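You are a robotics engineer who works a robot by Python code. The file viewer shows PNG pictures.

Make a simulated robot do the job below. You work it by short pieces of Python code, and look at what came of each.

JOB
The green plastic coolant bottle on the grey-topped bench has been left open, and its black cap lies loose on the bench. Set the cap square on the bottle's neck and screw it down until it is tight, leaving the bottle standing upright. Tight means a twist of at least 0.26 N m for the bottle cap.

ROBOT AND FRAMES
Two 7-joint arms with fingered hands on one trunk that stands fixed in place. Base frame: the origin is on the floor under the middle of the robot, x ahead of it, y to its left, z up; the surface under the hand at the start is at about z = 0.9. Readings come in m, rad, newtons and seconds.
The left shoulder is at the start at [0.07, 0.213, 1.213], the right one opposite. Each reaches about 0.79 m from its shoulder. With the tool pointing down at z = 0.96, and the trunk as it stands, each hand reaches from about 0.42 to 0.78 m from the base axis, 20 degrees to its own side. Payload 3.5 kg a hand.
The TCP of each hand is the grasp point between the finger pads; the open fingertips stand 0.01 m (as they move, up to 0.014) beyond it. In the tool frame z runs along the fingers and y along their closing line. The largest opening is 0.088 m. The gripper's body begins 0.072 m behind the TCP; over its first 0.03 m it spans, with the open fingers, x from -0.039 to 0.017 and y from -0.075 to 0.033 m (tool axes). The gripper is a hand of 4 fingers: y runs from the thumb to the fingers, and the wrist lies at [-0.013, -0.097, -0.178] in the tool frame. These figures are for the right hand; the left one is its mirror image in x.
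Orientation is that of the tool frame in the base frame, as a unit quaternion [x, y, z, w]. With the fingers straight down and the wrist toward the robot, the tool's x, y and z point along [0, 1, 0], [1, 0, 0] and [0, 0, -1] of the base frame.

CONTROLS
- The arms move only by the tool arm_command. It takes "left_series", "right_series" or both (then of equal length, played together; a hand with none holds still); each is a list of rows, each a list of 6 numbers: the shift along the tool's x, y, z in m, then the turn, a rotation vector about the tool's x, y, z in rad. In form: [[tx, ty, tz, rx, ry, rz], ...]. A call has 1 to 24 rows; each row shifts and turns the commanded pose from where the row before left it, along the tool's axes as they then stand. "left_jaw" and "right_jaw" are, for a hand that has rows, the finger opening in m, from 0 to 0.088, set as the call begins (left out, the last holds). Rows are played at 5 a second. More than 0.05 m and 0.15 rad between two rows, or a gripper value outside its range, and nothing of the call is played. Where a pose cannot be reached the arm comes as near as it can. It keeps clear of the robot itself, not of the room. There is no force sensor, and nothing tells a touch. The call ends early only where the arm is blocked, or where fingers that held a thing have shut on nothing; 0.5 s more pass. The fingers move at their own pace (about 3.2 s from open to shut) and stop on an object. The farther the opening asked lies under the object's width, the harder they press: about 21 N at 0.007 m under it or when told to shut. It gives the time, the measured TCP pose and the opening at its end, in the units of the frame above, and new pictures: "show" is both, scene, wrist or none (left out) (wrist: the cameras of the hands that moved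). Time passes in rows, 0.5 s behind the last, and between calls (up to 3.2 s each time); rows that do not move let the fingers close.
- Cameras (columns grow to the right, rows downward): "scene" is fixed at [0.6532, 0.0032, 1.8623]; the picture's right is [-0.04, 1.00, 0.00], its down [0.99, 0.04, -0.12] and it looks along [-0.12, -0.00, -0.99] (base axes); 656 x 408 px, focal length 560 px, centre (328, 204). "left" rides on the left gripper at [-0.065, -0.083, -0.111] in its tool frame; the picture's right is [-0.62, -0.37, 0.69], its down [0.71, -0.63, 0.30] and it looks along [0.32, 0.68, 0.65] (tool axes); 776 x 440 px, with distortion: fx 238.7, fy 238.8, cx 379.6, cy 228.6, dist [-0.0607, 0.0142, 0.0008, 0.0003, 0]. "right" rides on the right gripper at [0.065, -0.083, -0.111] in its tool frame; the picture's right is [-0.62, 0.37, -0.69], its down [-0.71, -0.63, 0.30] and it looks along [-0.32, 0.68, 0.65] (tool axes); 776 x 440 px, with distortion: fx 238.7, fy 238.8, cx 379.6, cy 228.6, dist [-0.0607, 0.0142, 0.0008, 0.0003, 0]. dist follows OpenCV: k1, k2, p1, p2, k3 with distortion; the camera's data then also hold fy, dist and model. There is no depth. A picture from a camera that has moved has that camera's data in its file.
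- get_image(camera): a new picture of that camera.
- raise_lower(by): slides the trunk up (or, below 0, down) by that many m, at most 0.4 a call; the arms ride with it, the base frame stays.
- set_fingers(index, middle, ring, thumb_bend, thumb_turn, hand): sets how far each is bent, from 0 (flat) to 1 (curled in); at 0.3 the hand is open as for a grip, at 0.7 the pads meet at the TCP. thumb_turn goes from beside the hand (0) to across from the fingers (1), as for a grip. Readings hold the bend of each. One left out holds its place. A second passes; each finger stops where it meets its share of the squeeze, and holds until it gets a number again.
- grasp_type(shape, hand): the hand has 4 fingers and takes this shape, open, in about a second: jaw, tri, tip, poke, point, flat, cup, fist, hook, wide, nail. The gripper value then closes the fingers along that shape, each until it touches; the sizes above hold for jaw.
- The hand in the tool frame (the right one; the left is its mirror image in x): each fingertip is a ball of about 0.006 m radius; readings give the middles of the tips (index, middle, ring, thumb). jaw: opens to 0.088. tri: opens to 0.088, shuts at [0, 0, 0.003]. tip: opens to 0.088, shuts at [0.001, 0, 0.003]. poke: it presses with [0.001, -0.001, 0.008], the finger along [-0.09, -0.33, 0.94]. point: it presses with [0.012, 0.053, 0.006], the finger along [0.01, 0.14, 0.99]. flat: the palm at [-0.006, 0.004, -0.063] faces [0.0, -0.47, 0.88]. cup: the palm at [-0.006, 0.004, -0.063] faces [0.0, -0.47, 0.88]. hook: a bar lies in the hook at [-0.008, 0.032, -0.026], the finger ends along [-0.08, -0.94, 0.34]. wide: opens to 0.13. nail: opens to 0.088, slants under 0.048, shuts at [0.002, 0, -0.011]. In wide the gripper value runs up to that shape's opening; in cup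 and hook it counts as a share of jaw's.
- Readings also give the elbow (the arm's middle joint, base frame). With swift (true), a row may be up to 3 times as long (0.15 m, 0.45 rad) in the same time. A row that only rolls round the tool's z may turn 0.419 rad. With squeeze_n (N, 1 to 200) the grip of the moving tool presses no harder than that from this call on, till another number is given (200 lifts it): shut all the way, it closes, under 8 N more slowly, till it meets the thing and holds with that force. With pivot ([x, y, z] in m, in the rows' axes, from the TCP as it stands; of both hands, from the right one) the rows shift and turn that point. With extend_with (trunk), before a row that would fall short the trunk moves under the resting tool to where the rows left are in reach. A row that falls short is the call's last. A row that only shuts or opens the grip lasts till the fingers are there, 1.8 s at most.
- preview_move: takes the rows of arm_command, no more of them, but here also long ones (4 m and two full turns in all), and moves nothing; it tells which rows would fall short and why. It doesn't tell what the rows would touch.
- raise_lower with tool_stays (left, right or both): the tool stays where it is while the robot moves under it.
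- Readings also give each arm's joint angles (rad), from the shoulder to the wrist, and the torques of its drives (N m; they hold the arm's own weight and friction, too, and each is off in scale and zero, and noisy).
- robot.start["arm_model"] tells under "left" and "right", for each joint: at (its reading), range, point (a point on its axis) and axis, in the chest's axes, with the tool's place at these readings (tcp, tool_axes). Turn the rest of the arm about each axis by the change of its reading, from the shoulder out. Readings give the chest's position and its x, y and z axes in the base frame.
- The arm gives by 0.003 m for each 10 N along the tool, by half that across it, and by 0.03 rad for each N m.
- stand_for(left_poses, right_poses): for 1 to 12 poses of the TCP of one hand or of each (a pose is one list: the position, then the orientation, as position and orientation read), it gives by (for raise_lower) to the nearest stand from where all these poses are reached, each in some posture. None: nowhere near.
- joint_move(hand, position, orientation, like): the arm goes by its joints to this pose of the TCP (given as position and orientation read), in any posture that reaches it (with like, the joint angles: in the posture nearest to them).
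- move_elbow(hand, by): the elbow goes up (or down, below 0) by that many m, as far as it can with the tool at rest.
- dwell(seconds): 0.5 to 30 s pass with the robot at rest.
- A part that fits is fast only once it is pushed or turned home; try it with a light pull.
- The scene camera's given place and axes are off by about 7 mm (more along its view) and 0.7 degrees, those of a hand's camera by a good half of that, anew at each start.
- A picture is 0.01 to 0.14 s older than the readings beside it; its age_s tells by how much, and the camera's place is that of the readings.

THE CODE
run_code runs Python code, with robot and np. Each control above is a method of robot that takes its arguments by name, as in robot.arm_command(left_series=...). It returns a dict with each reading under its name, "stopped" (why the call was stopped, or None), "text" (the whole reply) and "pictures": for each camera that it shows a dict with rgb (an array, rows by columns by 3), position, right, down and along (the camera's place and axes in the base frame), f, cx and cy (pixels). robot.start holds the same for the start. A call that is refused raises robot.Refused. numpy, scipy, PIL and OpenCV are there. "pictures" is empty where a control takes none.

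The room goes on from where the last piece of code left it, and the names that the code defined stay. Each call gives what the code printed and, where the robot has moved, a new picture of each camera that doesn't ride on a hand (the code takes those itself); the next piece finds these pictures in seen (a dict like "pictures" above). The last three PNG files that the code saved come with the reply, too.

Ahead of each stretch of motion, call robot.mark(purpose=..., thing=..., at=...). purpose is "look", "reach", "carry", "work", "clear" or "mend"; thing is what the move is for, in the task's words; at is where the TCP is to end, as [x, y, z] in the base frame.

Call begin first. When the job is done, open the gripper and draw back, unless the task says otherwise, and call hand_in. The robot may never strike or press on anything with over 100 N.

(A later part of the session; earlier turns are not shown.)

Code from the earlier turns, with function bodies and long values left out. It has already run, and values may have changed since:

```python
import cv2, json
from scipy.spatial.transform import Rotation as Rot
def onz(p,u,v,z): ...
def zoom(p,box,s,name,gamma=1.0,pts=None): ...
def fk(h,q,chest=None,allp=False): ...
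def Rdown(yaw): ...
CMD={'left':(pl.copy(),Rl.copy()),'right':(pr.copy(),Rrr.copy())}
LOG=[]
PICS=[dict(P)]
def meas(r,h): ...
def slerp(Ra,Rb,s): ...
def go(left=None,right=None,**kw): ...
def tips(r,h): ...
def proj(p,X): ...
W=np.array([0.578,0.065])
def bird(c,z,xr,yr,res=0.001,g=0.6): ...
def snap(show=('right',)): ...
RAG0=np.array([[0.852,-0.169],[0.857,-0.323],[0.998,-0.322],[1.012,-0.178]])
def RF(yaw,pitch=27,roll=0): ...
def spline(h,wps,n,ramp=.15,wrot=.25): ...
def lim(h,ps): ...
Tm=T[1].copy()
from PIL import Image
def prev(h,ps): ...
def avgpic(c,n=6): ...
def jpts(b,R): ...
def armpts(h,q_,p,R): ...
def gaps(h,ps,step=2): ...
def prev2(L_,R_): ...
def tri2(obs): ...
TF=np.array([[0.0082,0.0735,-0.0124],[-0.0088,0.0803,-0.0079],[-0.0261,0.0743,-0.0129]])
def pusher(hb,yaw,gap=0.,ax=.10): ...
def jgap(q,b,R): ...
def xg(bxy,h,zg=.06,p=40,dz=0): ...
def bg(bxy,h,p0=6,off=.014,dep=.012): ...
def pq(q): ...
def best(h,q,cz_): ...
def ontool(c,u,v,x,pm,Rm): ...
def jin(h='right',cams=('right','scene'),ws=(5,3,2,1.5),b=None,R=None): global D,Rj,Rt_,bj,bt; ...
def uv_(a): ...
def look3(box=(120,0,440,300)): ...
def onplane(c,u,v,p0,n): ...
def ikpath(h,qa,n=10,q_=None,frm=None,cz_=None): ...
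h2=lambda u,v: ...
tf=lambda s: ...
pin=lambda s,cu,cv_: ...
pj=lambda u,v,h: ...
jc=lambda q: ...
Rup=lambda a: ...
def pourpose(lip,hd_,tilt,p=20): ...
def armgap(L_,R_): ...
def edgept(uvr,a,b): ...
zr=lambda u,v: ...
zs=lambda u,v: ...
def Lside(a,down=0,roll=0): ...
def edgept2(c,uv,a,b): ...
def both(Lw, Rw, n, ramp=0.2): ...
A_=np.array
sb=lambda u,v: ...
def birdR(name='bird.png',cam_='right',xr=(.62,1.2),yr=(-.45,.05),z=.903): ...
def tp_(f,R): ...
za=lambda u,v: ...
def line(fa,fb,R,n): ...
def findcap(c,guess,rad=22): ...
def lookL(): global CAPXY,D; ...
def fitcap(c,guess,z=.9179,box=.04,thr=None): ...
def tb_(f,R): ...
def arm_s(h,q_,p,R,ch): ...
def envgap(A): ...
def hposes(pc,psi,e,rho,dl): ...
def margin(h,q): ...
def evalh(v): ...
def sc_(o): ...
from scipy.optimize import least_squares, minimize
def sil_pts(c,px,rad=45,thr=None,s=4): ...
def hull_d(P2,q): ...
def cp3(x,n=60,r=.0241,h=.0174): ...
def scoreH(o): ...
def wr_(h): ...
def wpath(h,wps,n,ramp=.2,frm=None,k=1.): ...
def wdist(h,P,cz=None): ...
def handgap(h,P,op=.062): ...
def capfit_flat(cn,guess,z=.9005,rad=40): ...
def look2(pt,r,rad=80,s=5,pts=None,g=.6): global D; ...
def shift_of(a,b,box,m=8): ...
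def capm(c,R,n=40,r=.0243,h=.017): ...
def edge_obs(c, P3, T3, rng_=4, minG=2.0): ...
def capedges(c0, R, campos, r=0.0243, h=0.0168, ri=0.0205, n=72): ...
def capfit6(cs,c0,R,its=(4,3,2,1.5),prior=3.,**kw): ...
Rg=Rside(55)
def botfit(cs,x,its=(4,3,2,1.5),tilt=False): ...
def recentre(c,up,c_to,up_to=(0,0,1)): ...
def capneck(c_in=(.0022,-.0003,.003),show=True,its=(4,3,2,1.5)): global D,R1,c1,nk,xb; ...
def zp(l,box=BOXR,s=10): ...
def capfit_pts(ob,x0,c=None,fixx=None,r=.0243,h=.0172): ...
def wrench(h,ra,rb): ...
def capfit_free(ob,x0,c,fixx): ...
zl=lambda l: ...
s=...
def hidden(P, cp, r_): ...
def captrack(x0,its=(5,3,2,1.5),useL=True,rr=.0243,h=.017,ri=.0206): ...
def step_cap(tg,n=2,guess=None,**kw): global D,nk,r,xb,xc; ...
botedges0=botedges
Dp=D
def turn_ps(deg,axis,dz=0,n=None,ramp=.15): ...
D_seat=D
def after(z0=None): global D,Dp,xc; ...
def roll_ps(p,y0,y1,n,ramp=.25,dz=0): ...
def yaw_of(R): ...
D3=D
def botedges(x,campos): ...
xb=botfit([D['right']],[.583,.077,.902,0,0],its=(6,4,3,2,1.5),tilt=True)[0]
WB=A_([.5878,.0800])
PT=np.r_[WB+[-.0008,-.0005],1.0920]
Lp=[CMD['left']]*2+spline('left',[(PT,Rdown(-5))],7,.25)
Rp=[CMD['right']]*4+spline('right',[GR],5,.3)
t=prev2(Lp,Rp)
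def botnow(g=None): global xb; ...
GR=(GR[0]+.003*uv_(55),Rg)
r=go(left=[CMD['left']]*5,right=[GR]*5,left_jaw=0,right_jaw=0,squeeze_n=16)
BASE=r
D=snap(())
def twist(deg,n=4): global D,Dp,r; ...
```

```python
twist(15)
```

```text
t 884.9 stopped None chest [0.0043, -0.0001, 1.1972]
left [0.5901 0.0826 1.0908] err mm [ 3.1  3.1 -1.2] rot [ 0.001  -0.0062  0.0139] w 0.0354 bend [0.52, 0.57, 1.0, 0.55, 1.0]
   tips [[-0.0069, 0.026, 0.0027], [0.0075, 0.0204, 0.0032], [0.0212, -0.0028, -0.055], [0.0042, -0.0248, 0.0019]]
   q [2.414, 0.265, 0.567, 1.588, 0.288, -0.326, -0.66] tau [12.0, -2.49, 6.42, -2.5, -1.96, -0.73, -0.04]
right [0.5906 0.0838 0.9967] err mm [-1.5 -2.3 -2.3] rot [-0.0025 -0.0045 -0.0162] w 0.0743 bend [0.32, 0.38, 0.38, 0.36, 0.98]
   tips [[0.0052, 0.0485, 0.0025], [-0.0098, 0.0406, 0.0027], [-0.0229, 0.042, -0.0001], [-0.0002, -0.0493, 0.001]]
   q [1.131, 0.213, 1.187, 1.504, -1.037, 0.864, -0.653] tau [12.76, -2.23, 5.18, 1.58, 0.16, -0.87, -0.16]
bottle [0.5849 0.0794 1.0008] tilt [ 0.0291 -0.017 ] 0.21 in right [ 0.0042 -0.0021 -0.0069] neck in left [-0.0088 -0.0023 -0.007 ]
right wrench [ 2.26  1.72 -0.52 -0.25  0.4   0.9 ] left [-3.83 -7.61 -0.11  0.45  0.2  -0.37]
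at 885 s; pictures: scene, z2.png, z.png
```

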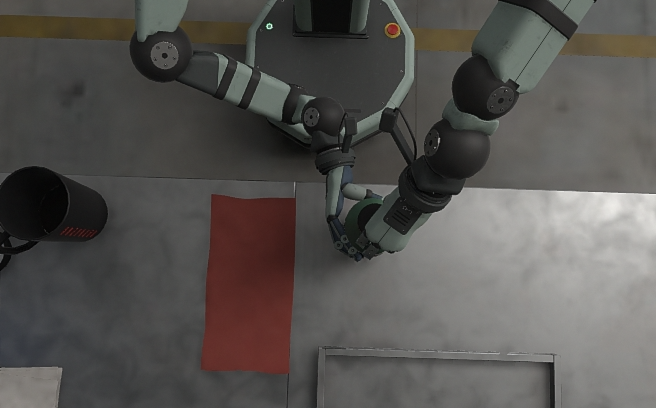

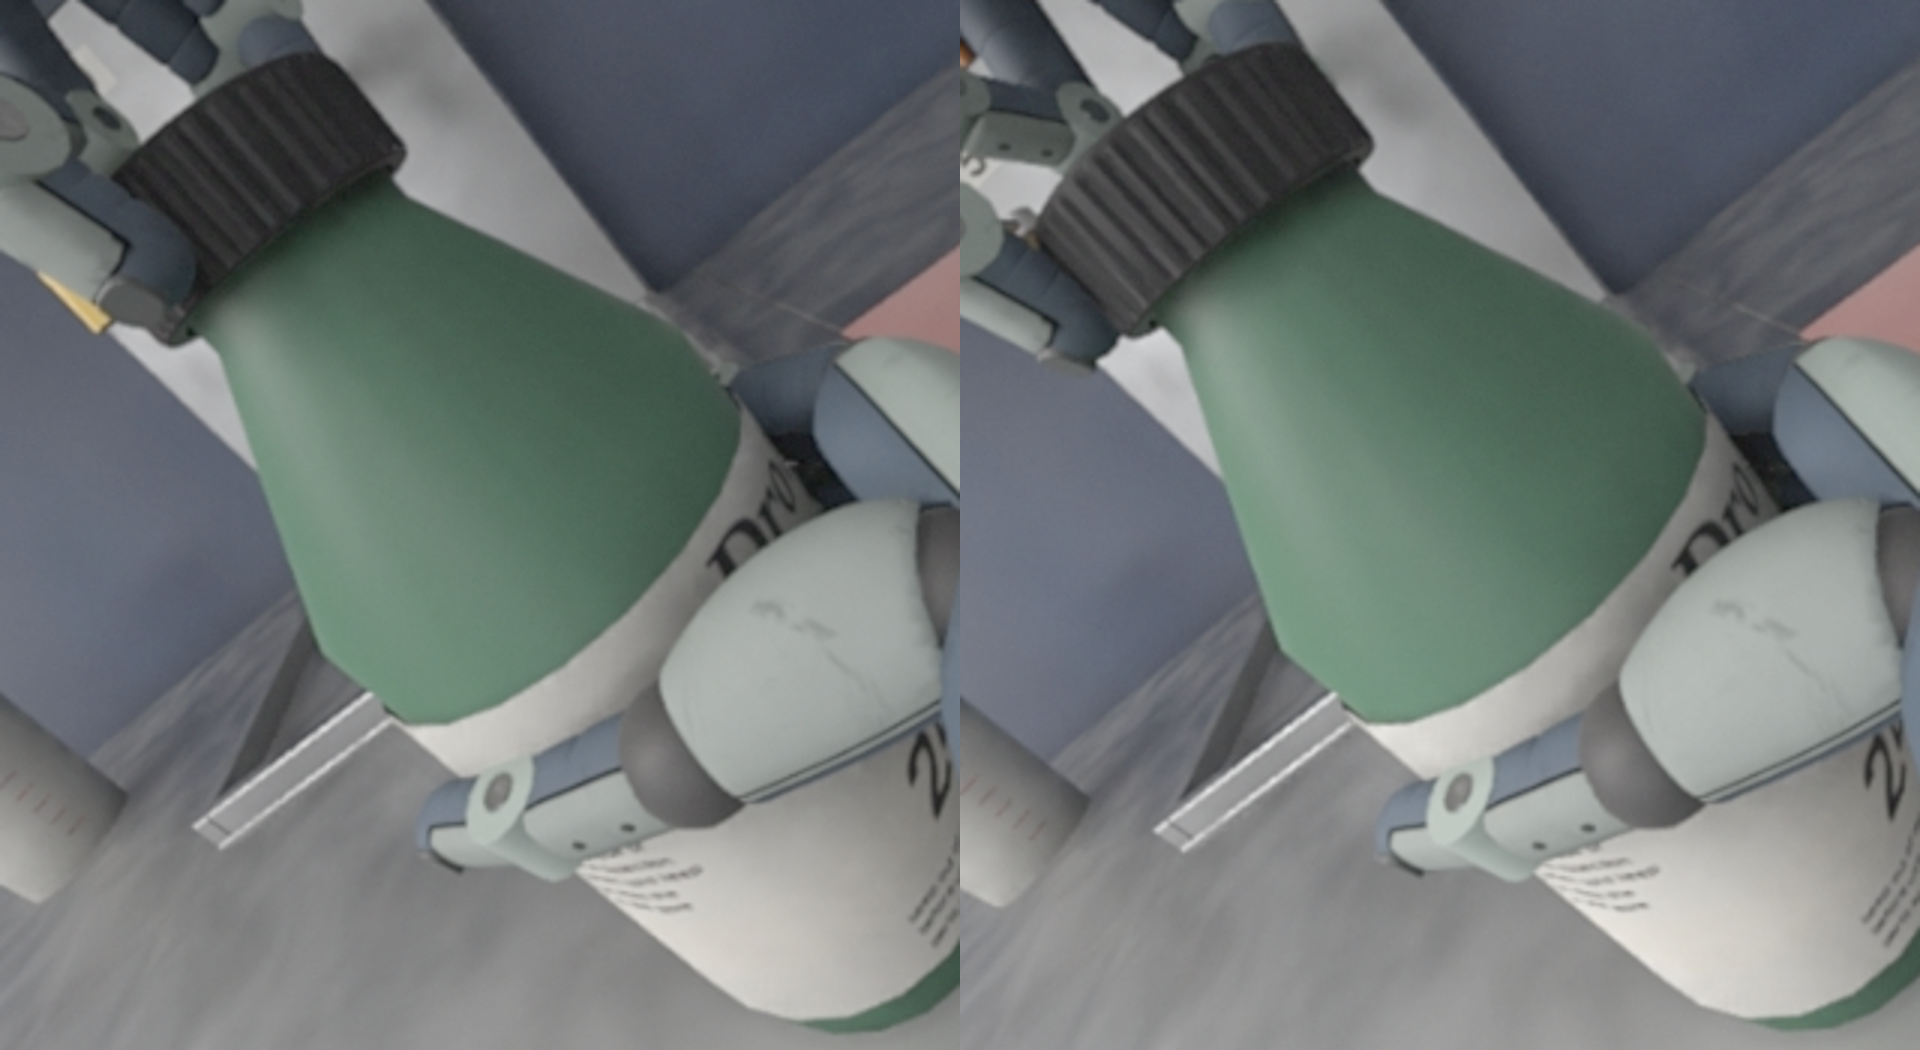

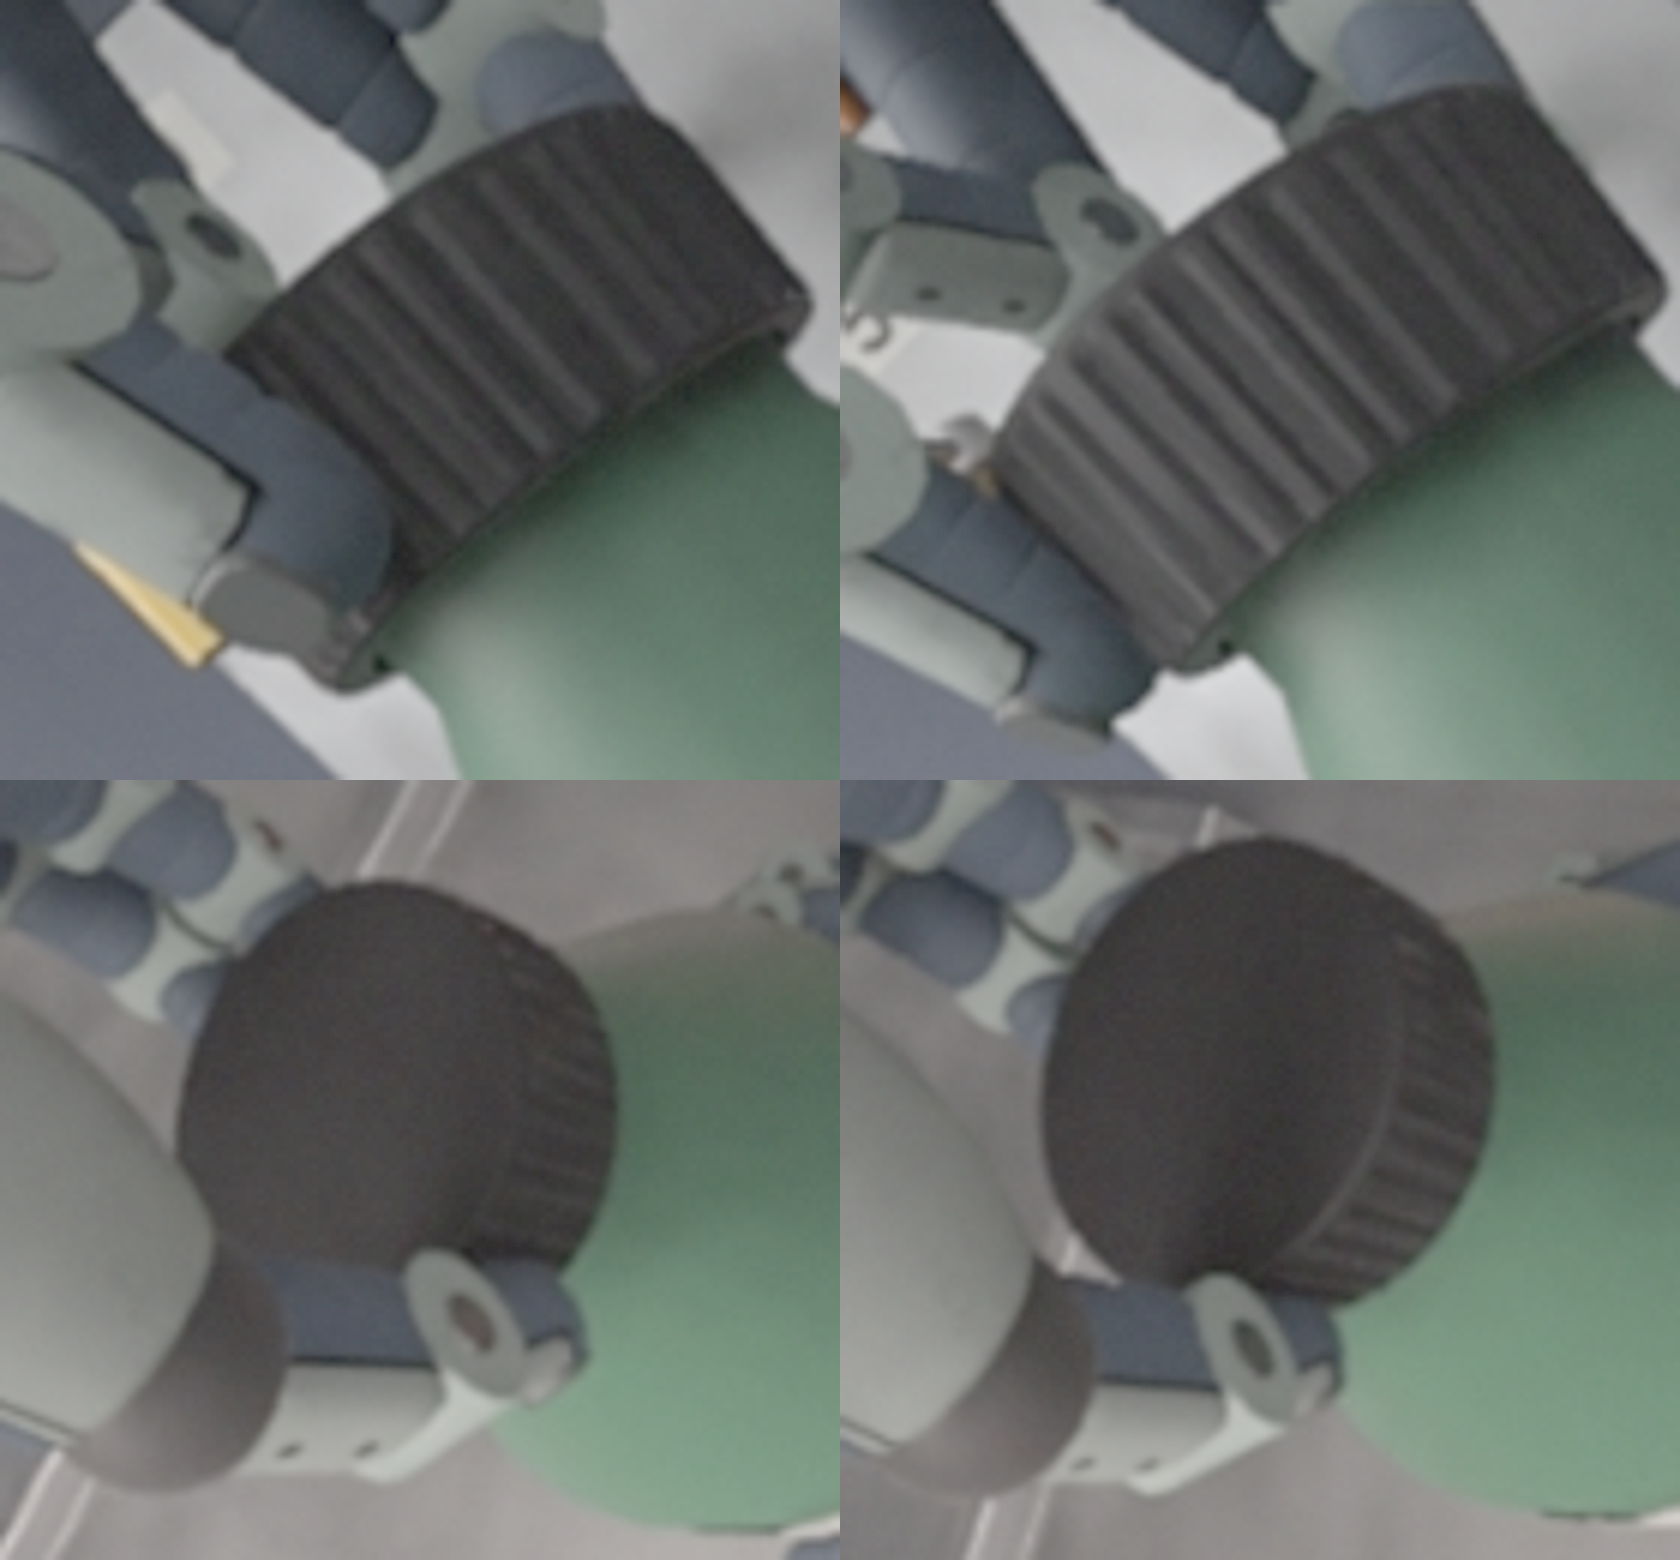

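```python
def JJ(h,r_,at):
    q=A_(r_[h+'_joint angles']); p,R,pts=fk(h,q,A_(r_['chest position']),True); return np.array([np.r_[np.cross(a,at-o),a] for o,a in pts[:7]]),pts,p,R
def gfeat(h,r_):
    J,pts,p,R=JJ(h,r_,np.zeros(3)); g=A_([0,0,9.81]); X=np.zeros((7,16))
    P=[(pts[3][0],2),((pts[1][0]+pts[3][0])/2,2),((pts[3][0]+pts[5][0])/2,3),(pts[5][0],4),(p,6),(p+.1*R[:,0],6),(p+.1*R[:,1],6),(p-.1*R[:,2],6),(pts[6][0],5)]
    for j,(o,a) in enumerate(pts[:7]):
        for k,(x,last) in enumerate(P):
            if j<=last: X[j,k]=a@np.cross(x-o,g)
        X[j,9+j]=1
    return X
GM={}; SG={}
for h in ('left','right'):
    L_=[x for x in LOG[:-16] if h+'_joint torques' in x]; X=np.array([gfeat(h,x) for x in L_]); Y=np.array([x[h+'_joint torques'] for x in L_]); sg=A_([.6,.6,.4,.4,.15,.15,.06])
    for it in range(4):
        s=least_squares(lambda b:((X@b-Y)/sg).ravel(),np.zeros(16) if it==0 else s.x,loss='soft_l1'); sg=1.48*np.median(abs(X@s.x-Y),0)
    GM[h]=s.x; SG[h]=sg; print(h,len(L_),sg.round(2))
for i,x in list(enumerate(LOG))[-13:]:
    at=meas(x,'left')[0]; A=[];b=[]
    for h,sgn in (('left',1),('right',-1)):
        sg=np.maximum(SG['left'],SG['right']); A.append(sgn*JJ(h,x,at)[0]/sg[:,None]); b.append((A_(x[h+'_joint torques'])-gfeat(h,x)@GM[h])/sg)
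    Tb=-JJ('right',x,np.r_[at[:2],.9])[0]/sg[:,None]
    M=np.block([[A[0],np.zeros((7,6))],[A[1],Tb],[np.diag([.1,.1,.1,4,4,.5]),np.zeros((6,6))],[np.zeros((6,6)),np.diag(1/A_([2,2,6,.15,.15,.07]))]])
    w=np.linalg.lstsq(M,np.r_[b[0],b[1],np.zeros(12)],rcond=None)[0]; C=np.linalg.inv(M.T@M)
    print(x['time_s'],round(yaw_of(meas(x,'left')[1])),x['left_width'],'F',w[:3].round(1),'M',w[3:6].round(2),'+-',np.sqrt(C[5,5]).round(2))
```

```text
left 297 [0.32 0.29 0.17 0.21 0.03 0.03 0.02]
right 297 [0.78 0.43 0.28 0.49 0.17 0.17 0.04]
855.4 26 0.0419 F [0.6 0.  0.2] M [-0.05  0.02 -0.09] +- 0.09
856.4 26 0.0419 F [ 1.4 -0.1 -0.2] M [-0.1   0.01 -0.06] +- 0.09
857.1 26 0.0418 F [ 0.8 -0.3 -3.6] M [-0.01 -0.06  0.03] +- 0.09
861.0 -94 0.0418 F [ 1.9 -1.2 -3.6] M [-0.04 -0.12  0.03] +- 0.1
864.4 28 0.0646 F [-0.5 -0.5  0.8] M [-0.03  0.   -0.05] +- 0.09
868.4 -96 0.0408 F [ 1.3  0.4 -0.1] M [ 0.01 -0.09 -0.07] +- 0.09
871.8 29 0.0652 F [-1.5 -0.2  1.3] M [-0.03 -0.05 -0.06] +- 0.09
875.0 -21 0.0397 F [-2.  -0.7 -0.4] M [-0.05  0.08 -0.46] +- 0.09
876.8 -47 0.0328 F [ 2.8  0.5 -2.1] M [-0.1   0.06 -0.35] +- 0.1
880.5 -5 0.0639 F [ 0.1 -0.1 -0.5] M [-0.01 -0.07 -0.02] +- 0.09
882.0 -5 0.0423 F [-0.4 -0.5  0.8] M [ 0.06 -0.03  0.08] +- 0.09
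883.4 -19 0.0386 F [-1.3 -1.9  0.2] M [-0.13  0.09 -0.45] +- 0.09
884.9 -34 0.0354 F [-3.8 -4.4 -0.8] M [-0.11  0.05 -0.48] +- 0.09
at 885 s; pictures: none, as the robot has not moved
```

```python
WATCH3=(A_([.68,.17,1.20]),RF(-58,16))
robot.mark(purpose='clear',thing='black cap',at=[.68,.17,1.20])
p0,Ra=CMD['left']
Lp=[CMD['left']]*2+spline('left',[(p0+[0,0,.035],Ra),WATCH3],10,.25)
t=prev('left',Lp); print(lim('left',Lp),t); assert t.startswith('every')
r=go(left=Lp,left_jaw=.08)
D=snap(('right','left')); botnow([.586,.08,.9015,0,0])
print(RAG0)
```

```text
(np.float64(0.033), np.float64(0.121)) every row is in reach

t 889.6 stopped None chest [0.0049, 0.0002, 1.1972]
left [0.6823 0.1717 1.1986] err mm [ 2.3  1.7 -1.4] rot [0.0036 0.0003 0.0041] w 0.0786 bend [0.34, 0.34, 0.95, 0.33, 0.98]
   tips [[-0.0071, 0.0455, 0.0024], [0.0071, 0.0456, 0.0032], [0.0209, -0.0055, -0.0467], [-0.0003, -0.0471, 0.0021]]
   q [2.133, 0.407, 0.653, 0.768, -0.112, -1.031, -1.025] tau [15.41, -1.76, 3.89, -4.39, -0.75, 0.33, 0.14]
right [0.5917 0.0856 0.9962] err mm [-0.4 -0.5 -2.8] rot [-0.005  -0.0026 -0.0048] w 0.0748 bend [0.32, 0.38, 0.39, 0.37, 0.98]
   tips [[0.0055, 0.0482, 0.0022], [-0.0091, 0.0407, 0.0043], [-0.0224, 0.0417, 0.0013], [-0.0001, -0.0502, 0.0015]]
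   q [1.133, 0.215, 1.19, 1.504, -1.016, 0.855, -0.642] tau [12.39, -0.95, 5.95, 1.49, -0.68, -0.55, 0.08]
bottle [0.5864 0.0816 0.9984] tilt [-0.0006  0.0004] 0.21 in right [ 0.0022 -0.0019 -0.0063] neck in left [-0.1293 -0.0039  0.1059]
[[ 0.852 -0.169]
 [ 0.857 -0.323]
 [ 0.998 -0.322]
 [ 1.012 -0.178]]
at 890 s; pictures: scene, right.png, left.png
```

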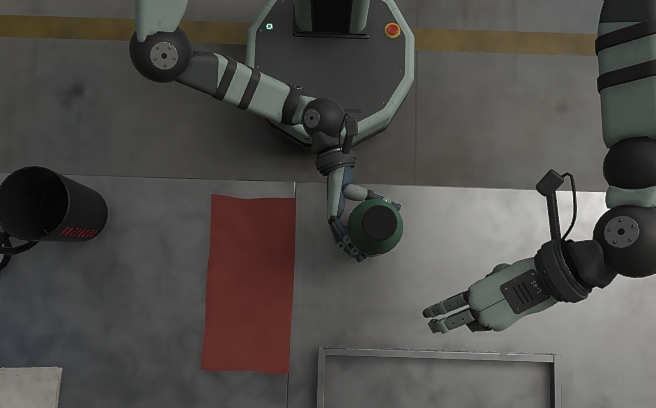

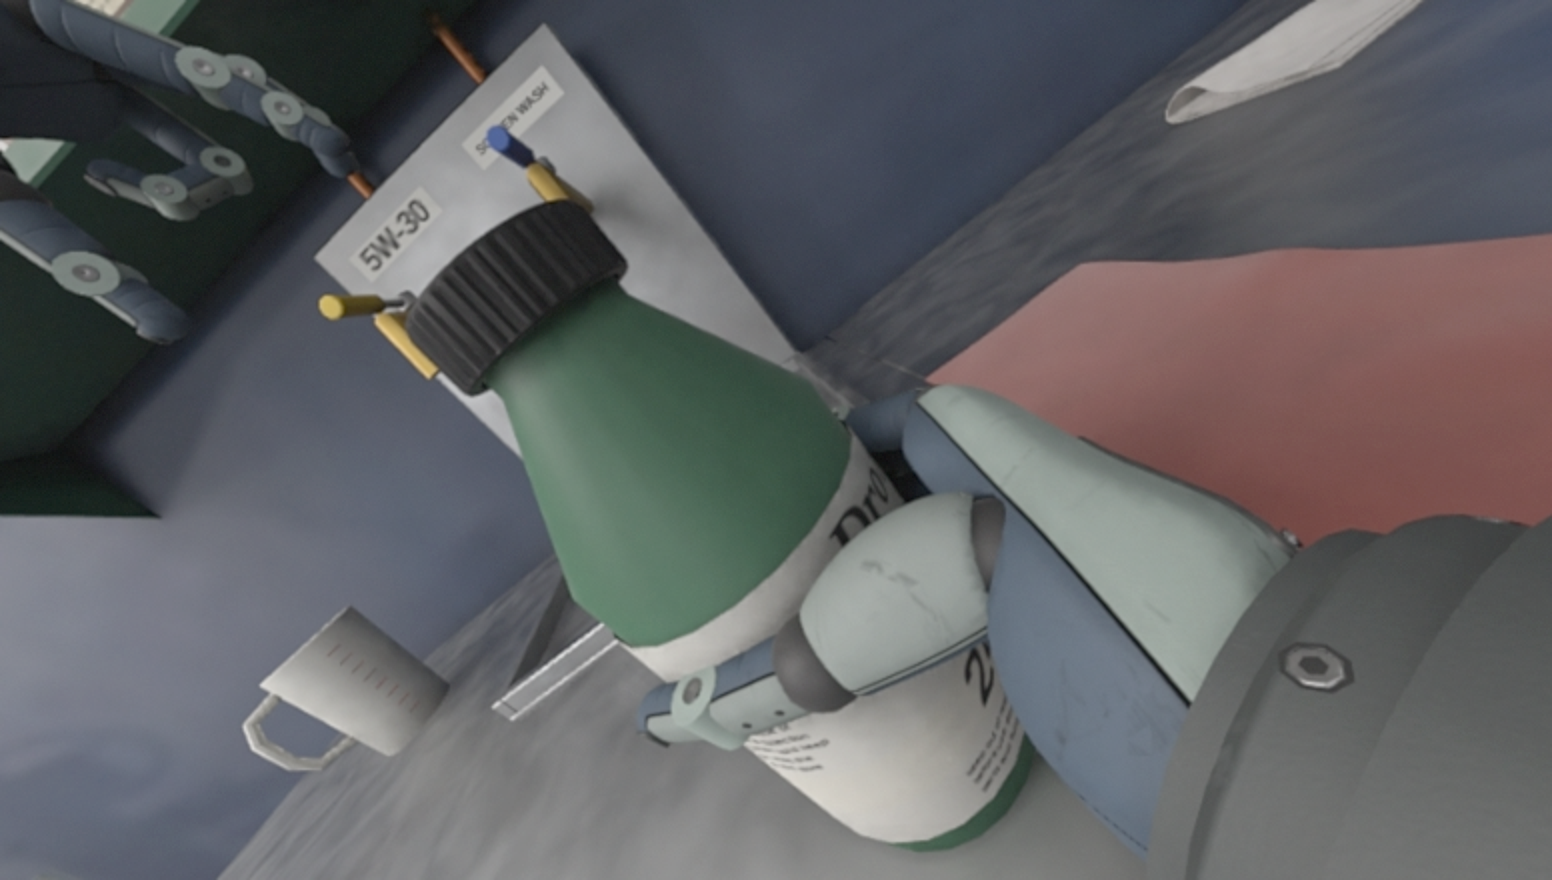

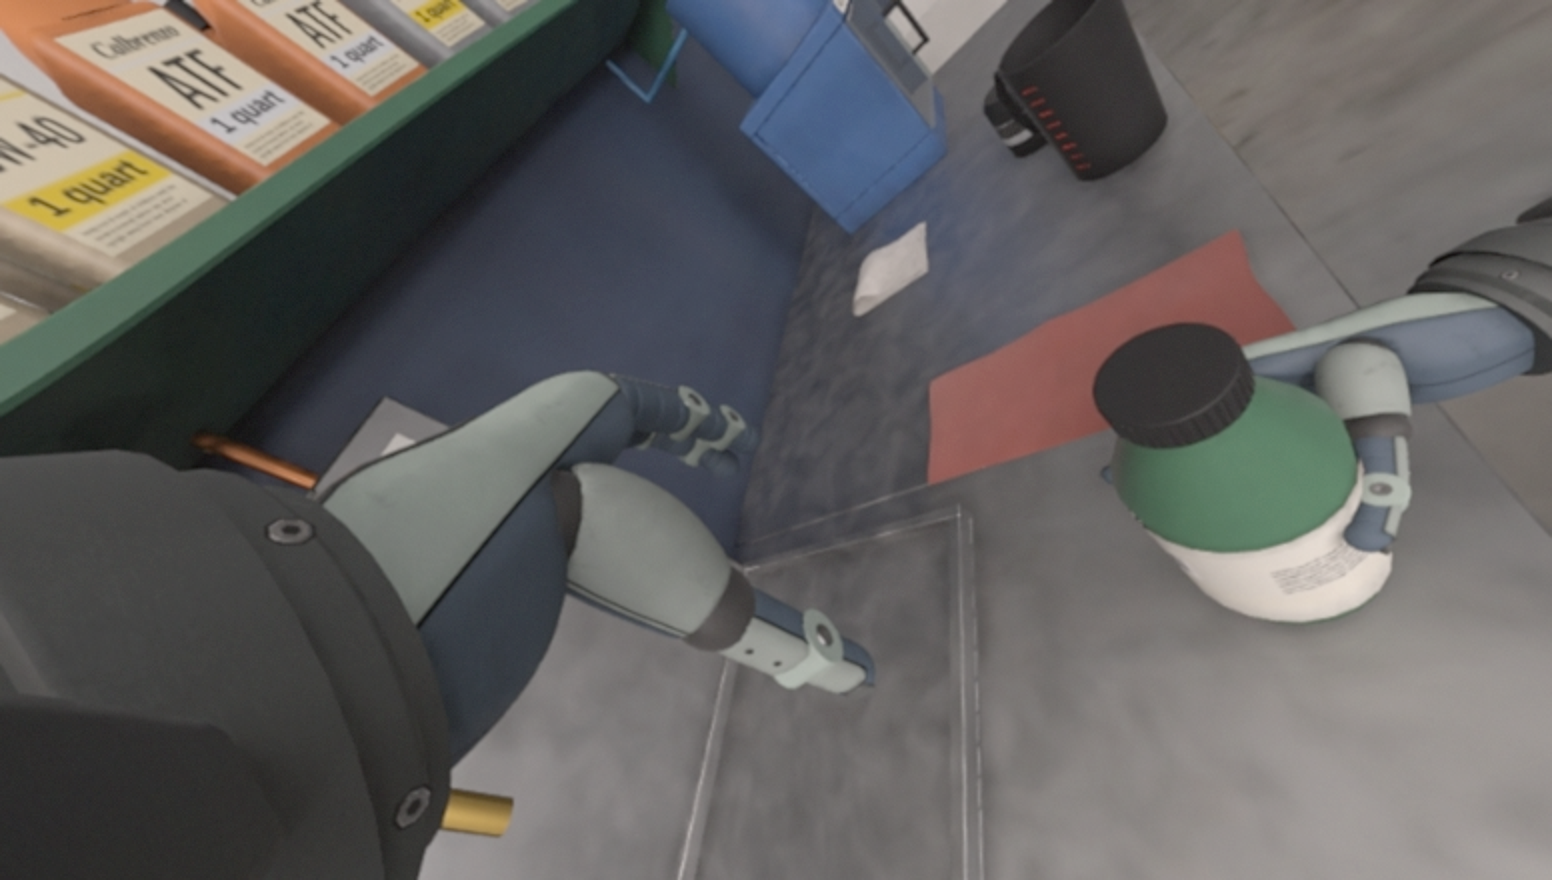

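```python
sc=avgpic('scene',3)
im=bird(sc,.903,(.48,.9),(-.42,.15),.0005,.7).copy()
for x in np.arange(.5,.9,.05): cv2.putText(im,'%.2f'%x,(2,int((x-.48)/.0005)),0,.5,(0,255,0),1); cv2.line(im,(50,int((x-.48)/.0005)),(80,int((x-.48)/.0005)),(0,255,0),1)
Image.fromarray(im).save('bird.png')
for px in [(211.5,195),(296,198),(289.5,374),(201.5,369.5)]: print(onz(D['scene'],*px,.903).round(3))
Image.fromarray(np.vstack([np.hstack([PICS[0]['right']['rgb'],PICS[0]['left']['rgb']]),np.hstack([PICS[1]['right']['rgb'],cv2.resize(PICS[0]['scene']['rgb'],(776,440))])])).save('z.png')
print(Tm,TF)
```

```text
[ 0.53  -0.194  0.903]
[ 0.53  -0.048  0.903]
[ 0.827 -0.046  0.903]
[ 0.824 -0.194  0.903]
[-0.009   0.0794 -0.0082] [[ 0.0082  0.0735 -0.0124]
 [-0.0088  0.0803 -0.0079]
 [-0.0261  0.0743 -0.0129]]
at 890 s; pictures: bird.png, z.png
```

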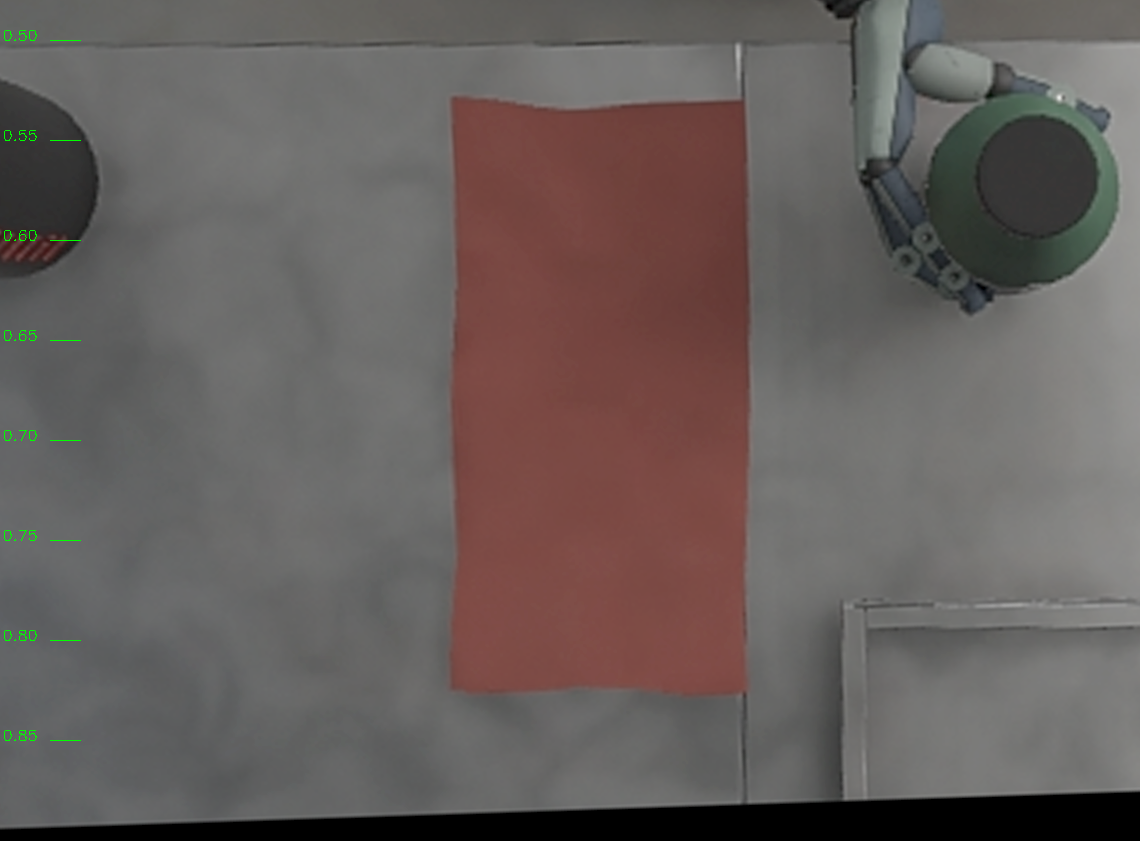

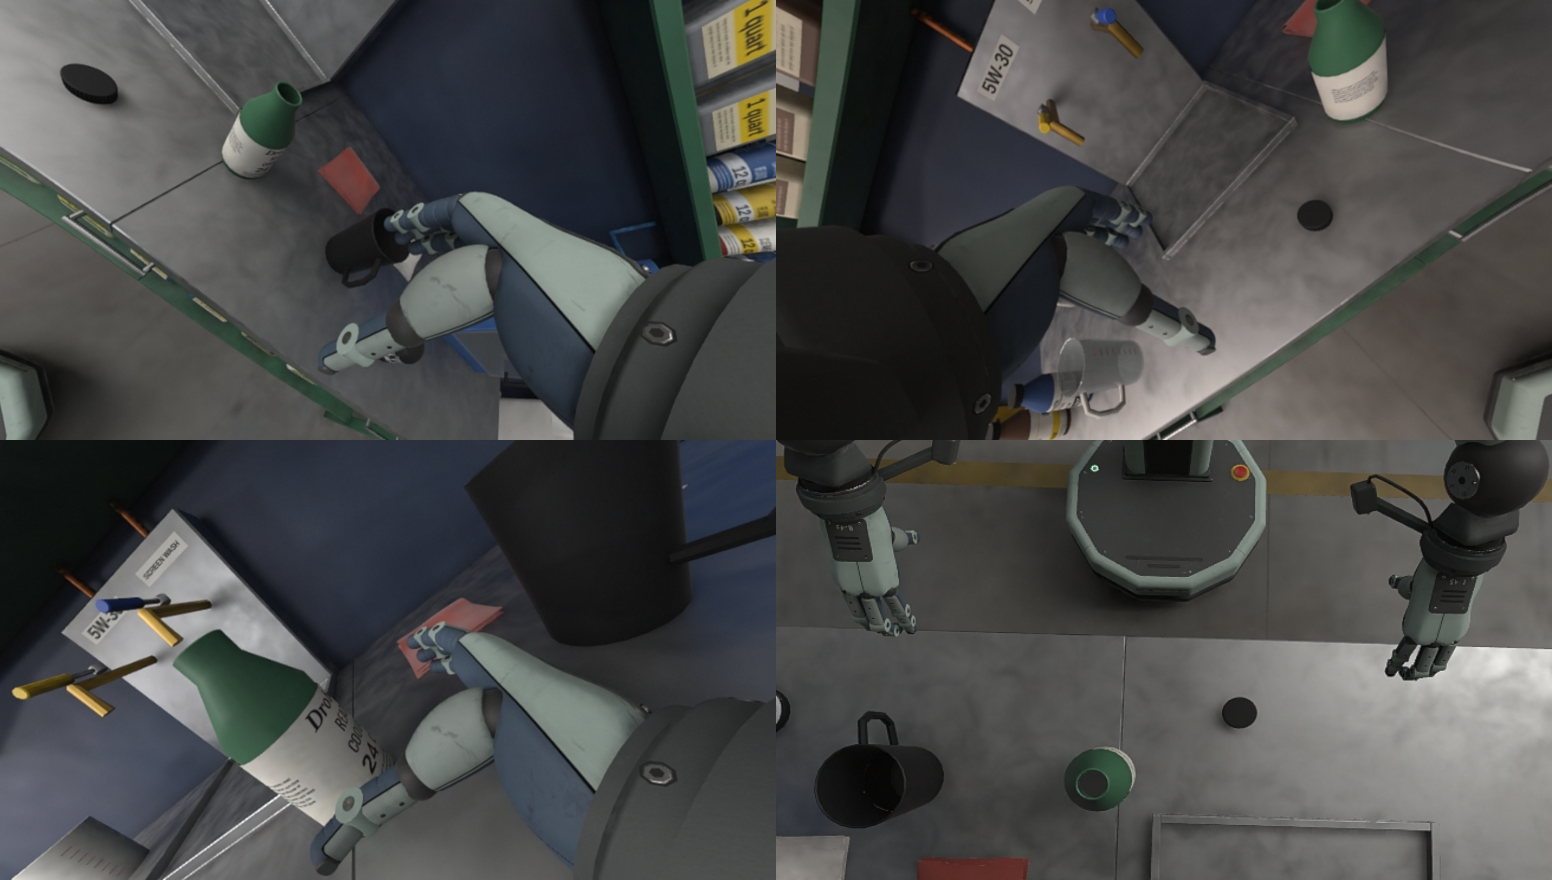

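```python
W_OLD=W.copy(); W=A_([.5864,.0816]); D_capped=D
p0,Ra=CMD['right']; R0_=Rdown(0); PIN=A_([.678,-.114,.928])
Rp=[CMD['right']]*2+spline('right',[(p0-.06*Ra[:,2],Ra),(A_([.545,-.04,1.0]),slerp(Ra,R0_,.15)),(A_([.63,-.11,.97]),slerp(Ra,R0_,.7)),(PIN,R0_)],22,.13)
print(lim('right',Rp),prev('right',Rp),gaps('right',Rp[6:]))
for b in Rp[4:]: print(b[0].round(3),np.round(handgap('right',b,.125),3))
seq=[Rp[8],Rp[14],Rp[-1],(A_([.678,-.114,1.03]),R0_),(A_([.63,-.10,1.035]),Rdown(45)),(A_([.61,-.08,1.03]),Rdown(92)),(A_([.61,-.19,.915]),Rdown(92))]
print(prev('right',seq),gaps('right',seq[2:],1),[np.round(handgap('right',b,.01),3) for b in seq[2:]],[round(wdist('right',b),3) for b in seq])
```

```text
(np.float64(0.029), np.float64(0.108)) every row is in reach
 ('bottle 0.069 black 0.148 table 0.050 ikerr -0.000', array([ 1.78,  0.2 ,  0.94,  1.07,  0.75,  0.08, -0.58]))
[0.565 0.054 0.999] [0.016 0.33  0.056]
[0.556 0.031 0.999] [0.035 0.31  0.056]
[0.55  0.003 0.999] [0.049 0.282 0.06 ]
[ 0.546 -0.024  1.   ] [0.068 0.254 0.068]
[ 0.545 -0.042  1.   ] [0.082 0.235 0.074]
[ 0.548 -0.055  0.999] [0.091 0.221 0.078]
[ 0.554 -0.066  0.998] [0.099 0.206 0.082]
[ 0.563 -0.077  0.995] [0.105 0.193 0.078]
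[ 0.574 -0.086  0.992] [0.11  0.181 0.073]
[ 0.586 -0.094  0.988] [0.115 0.172 0.069]
[ 0.598 -0.1    0.983] [0.12  0.166 0.065]
[ 0.611 -0.105  0.979] [0.124 0.163 0.06 ]
[ 0.623 -0.109  0.974] [0.127 0.164 0.056]
[ 0.633 -0.11   0.968] [0.116 0.168 0.051]
[ 0.643 -0.112  0.962] [0.104 0.174 0.046]
[ 0.652 -0.113  0.954] [0.092 0.181 0.039]
[ 0.662 -0.113  0.944] [0.08  0.19  0.031]
[ 0.671 -0.114  0.935] [0.071 0.199 0.023]
[ 0.676 -0.114  0.93 ] [0.065 0.205 0.019]
[ 0.678 -0.114  0.928] [0.064 0.207 0.018]
every row is in reach
 ('bottle 0.069 black 0.055 table 0.037 ikerr -0.000', array([ 1.72,  0.36,  0.59,  0.79,  0.03, -1.13, -1.83])) [array([0.064, 0.207, 0.018]), array([0.095, 0.22 , 0.12 ]), array([0.123, 0.204, 0.124]), array([0.086, 0.191, 0.12 ]), array([0.183, 0.066, 0.005])] [np.float64(0.353), np.float64(0.399), np.float64(0.525), np.float64(0.517), np.float64(0.501), np.float64(0.557), np.float64(0.57)]
at 890 s; pictures: scene
```

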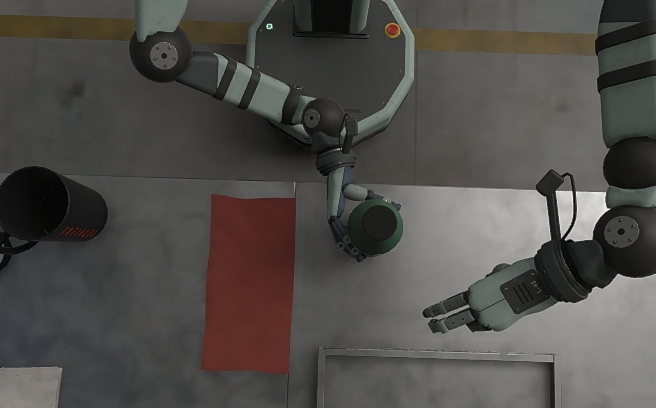

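```python
robot.mark(purpose='mend',thing='red rag',at=[.678,-.114,.911])
SHOW=['right']
Rp=[CMD['right']]*2+spline('right',[(p0-.065*Ra[:,2],Ra),(A_([.542,-.04,1.0]),slerp(Ra,R0_,.15)),(A_([.63,-.11,.97]),slerp(Ra,R0_,.7)),(PIN,R0_)],20,.15)
print(lim('right',Rp))
r=go(right=Rp,right_jaw=.125,squeeze_n=200)
D=snap(('right','left'))
```

```text
(np.float64(0.033), np.float64(0.126))
t 896.7 stopped None chest [0.0059, 0.0, 1.1937]
right [ 0.6768 -0.1136  0.9261] err mm [-1.2  0.4 -1.9] rot [-0.0028  0.     -0.0071] w 0.1249 bend [0.16, 0.17, 0.14, 0.0, 1.0]
   tips [[0.005, 0.0677, -0.0105], [-0.0105, 0.0686, -0.0087], [-0.0234, 0.07, -0.0122], [-0.0003, -0.0688, -0.0096]]
   q [1.806, 0.18, 0.876, 1.093, 0.724, 0.058, -0.529] tau [16.85, 1.58, 4.29, -2.82, -0.36, 0.56, 0.08]
at 897 s; pictures: scene, right.png, left.png
```

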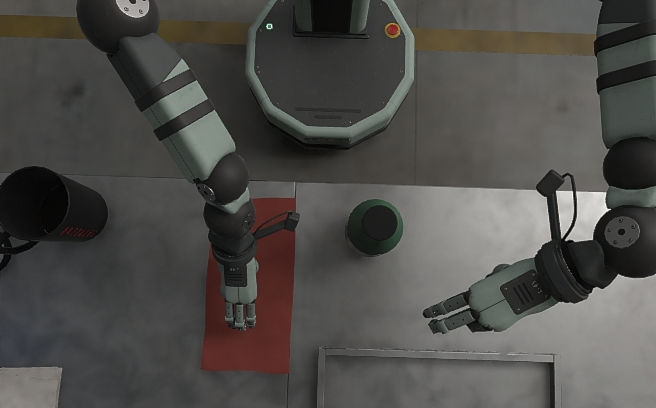

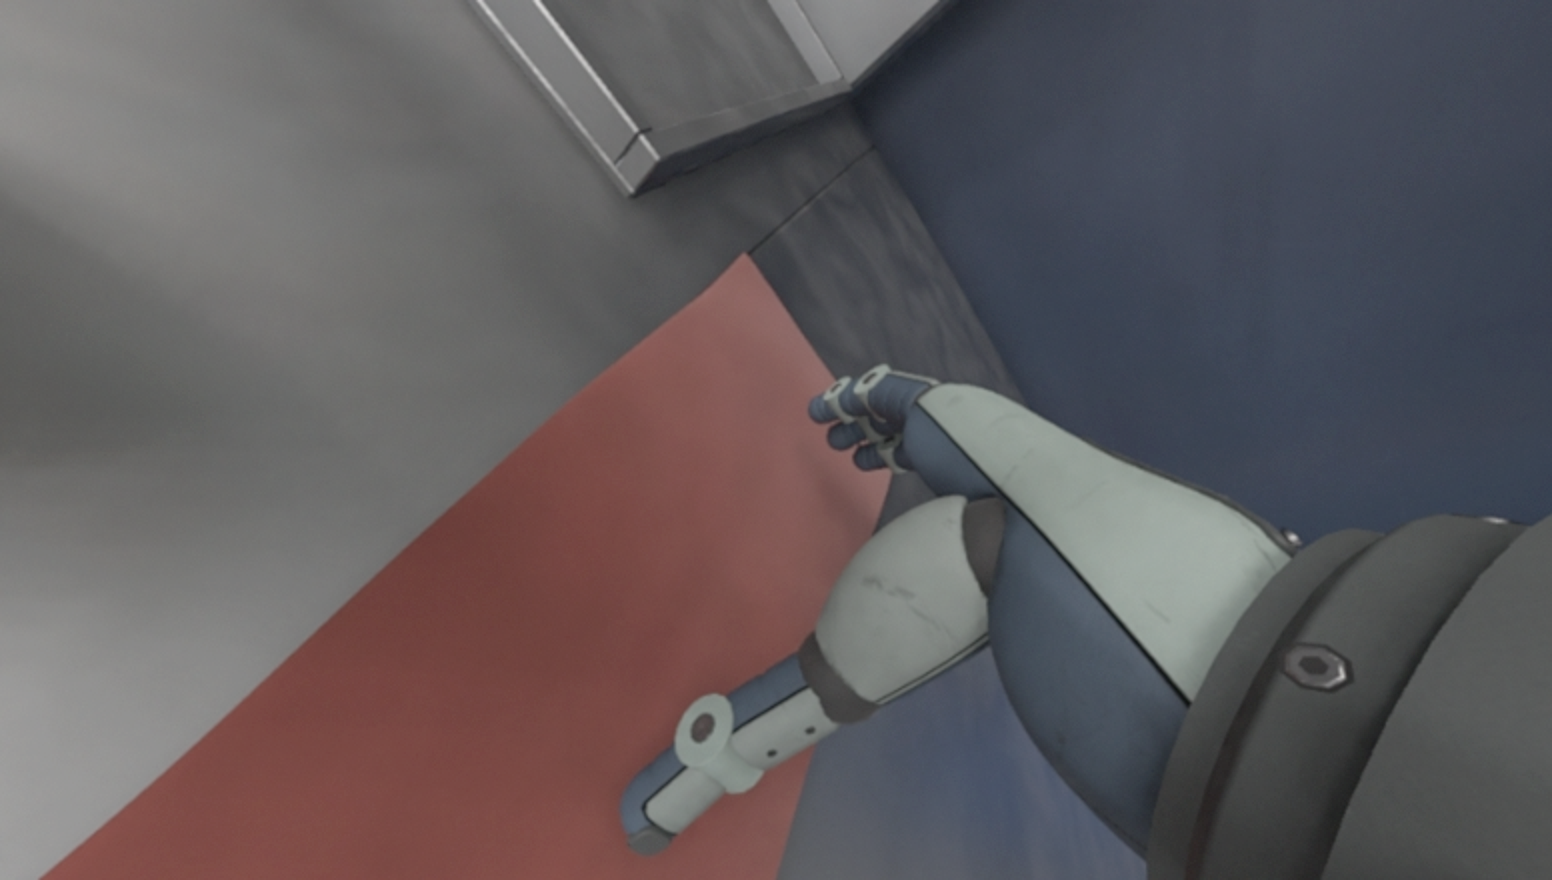

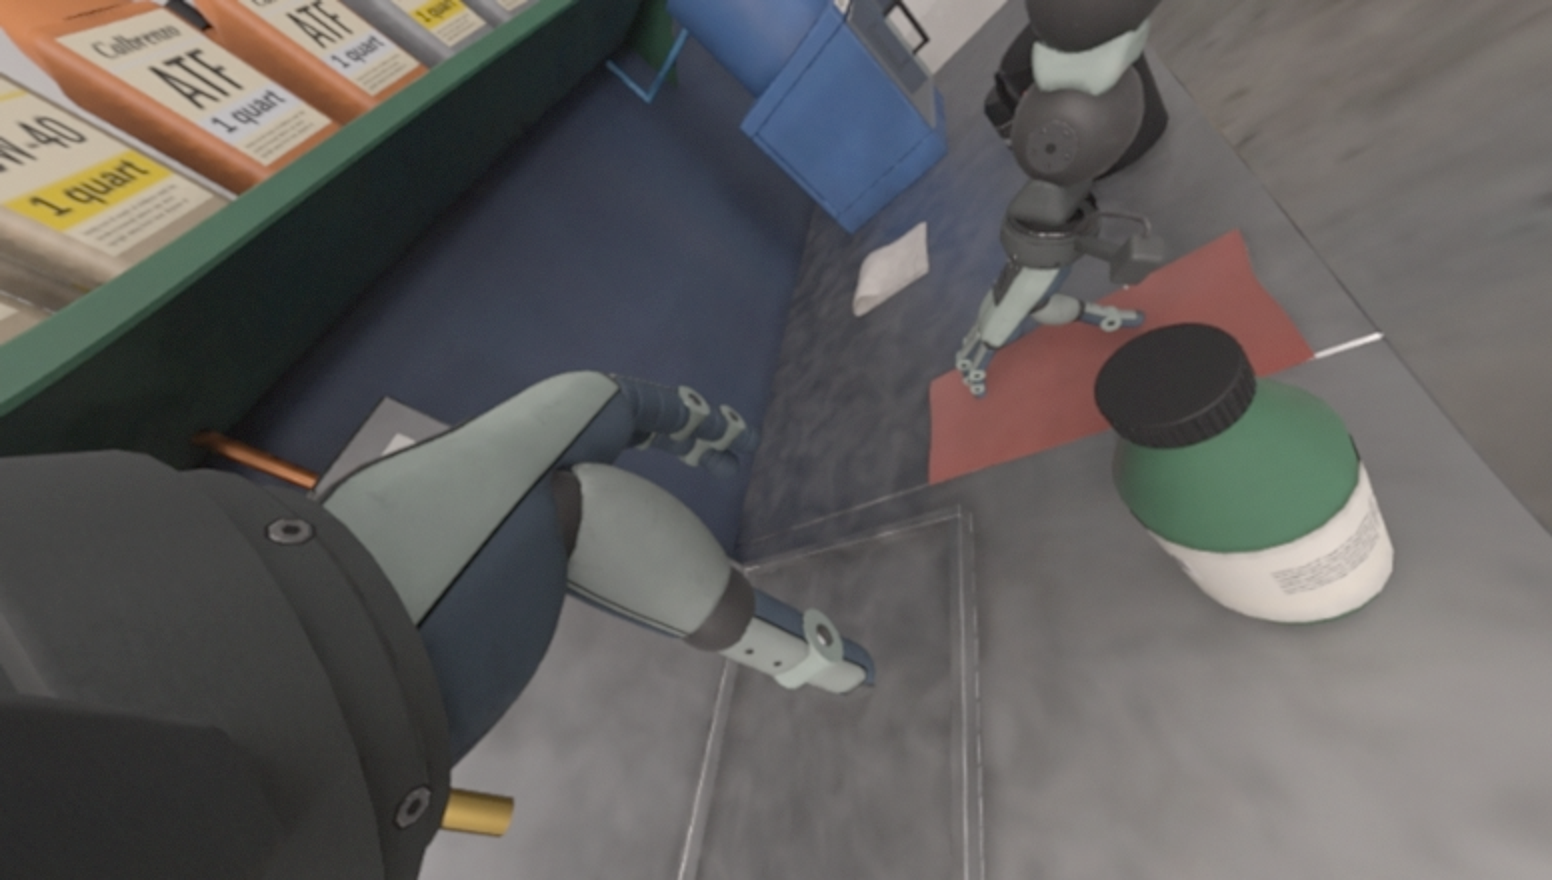

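```python
def force(h,x=None):
    x=LOG[-1] if x is None else x; at=meas(x,h)[0]; sg=np.maximum(SG['left'],.5*SG['right']); J=JJ(h,x,at)[0]/sg[:,None]
    return np.linalg.lstsq(np.vstack([J,np.diag([.05,.05,.05,8,8,8])]),np.r_[(A_(x[h+'_joint torques'])-gfeat(h,x)@GM[h])/sg,np.zeros(6)],rcond=None)[0].round(2)
print(force('right'))
r=go(right=spline('right',[(A_([.679,-.114,.9115]),R0_)],6,.3),right_jaw=.075)
print(force('right'),tips(r,'right'))
D=snap(('right',))
```

```text
[-0.59 -0.51  1.13  0.04 -0.09 -0.09]
t 898.4 stopped None chest [0.0055, 0.0002, 1.1947]
right [ 0.6779 -0.1146  0.9113] err mm [-1.1 -0.6 -0.2] rot [-0.0014 -0.0014 -0.0071] w 0.0747 bend [0.38, 0.38, 0.4, 0.34, 0.98]
   tips [[0.0053, 0.0408, 0.0042], [-0.0093, 0.0414, 0.0027], [-0.0235, 0.039, -0.0011], [0.0004, -0.0417, 0.0031]]
   q [1.772, 0.168, 0.862, 1.065, 0.696, 0.068, -0.531] tau [14.6, 0.39, 3.72, -2.65, -0.05, 0.19, -0.07]
[-0.53  0.14 -2.06 -0.13 -0.01 -0.04] [[ 0.7187 -0.1096  0.9072]
 [ 0.7192 -0.1242  0.9087]
 [ 0.7167 -0.1384  0.9125]
 [ 0.6362 -0.1139  0.9081]]
at 899 s; pictures: scene, right.png
```

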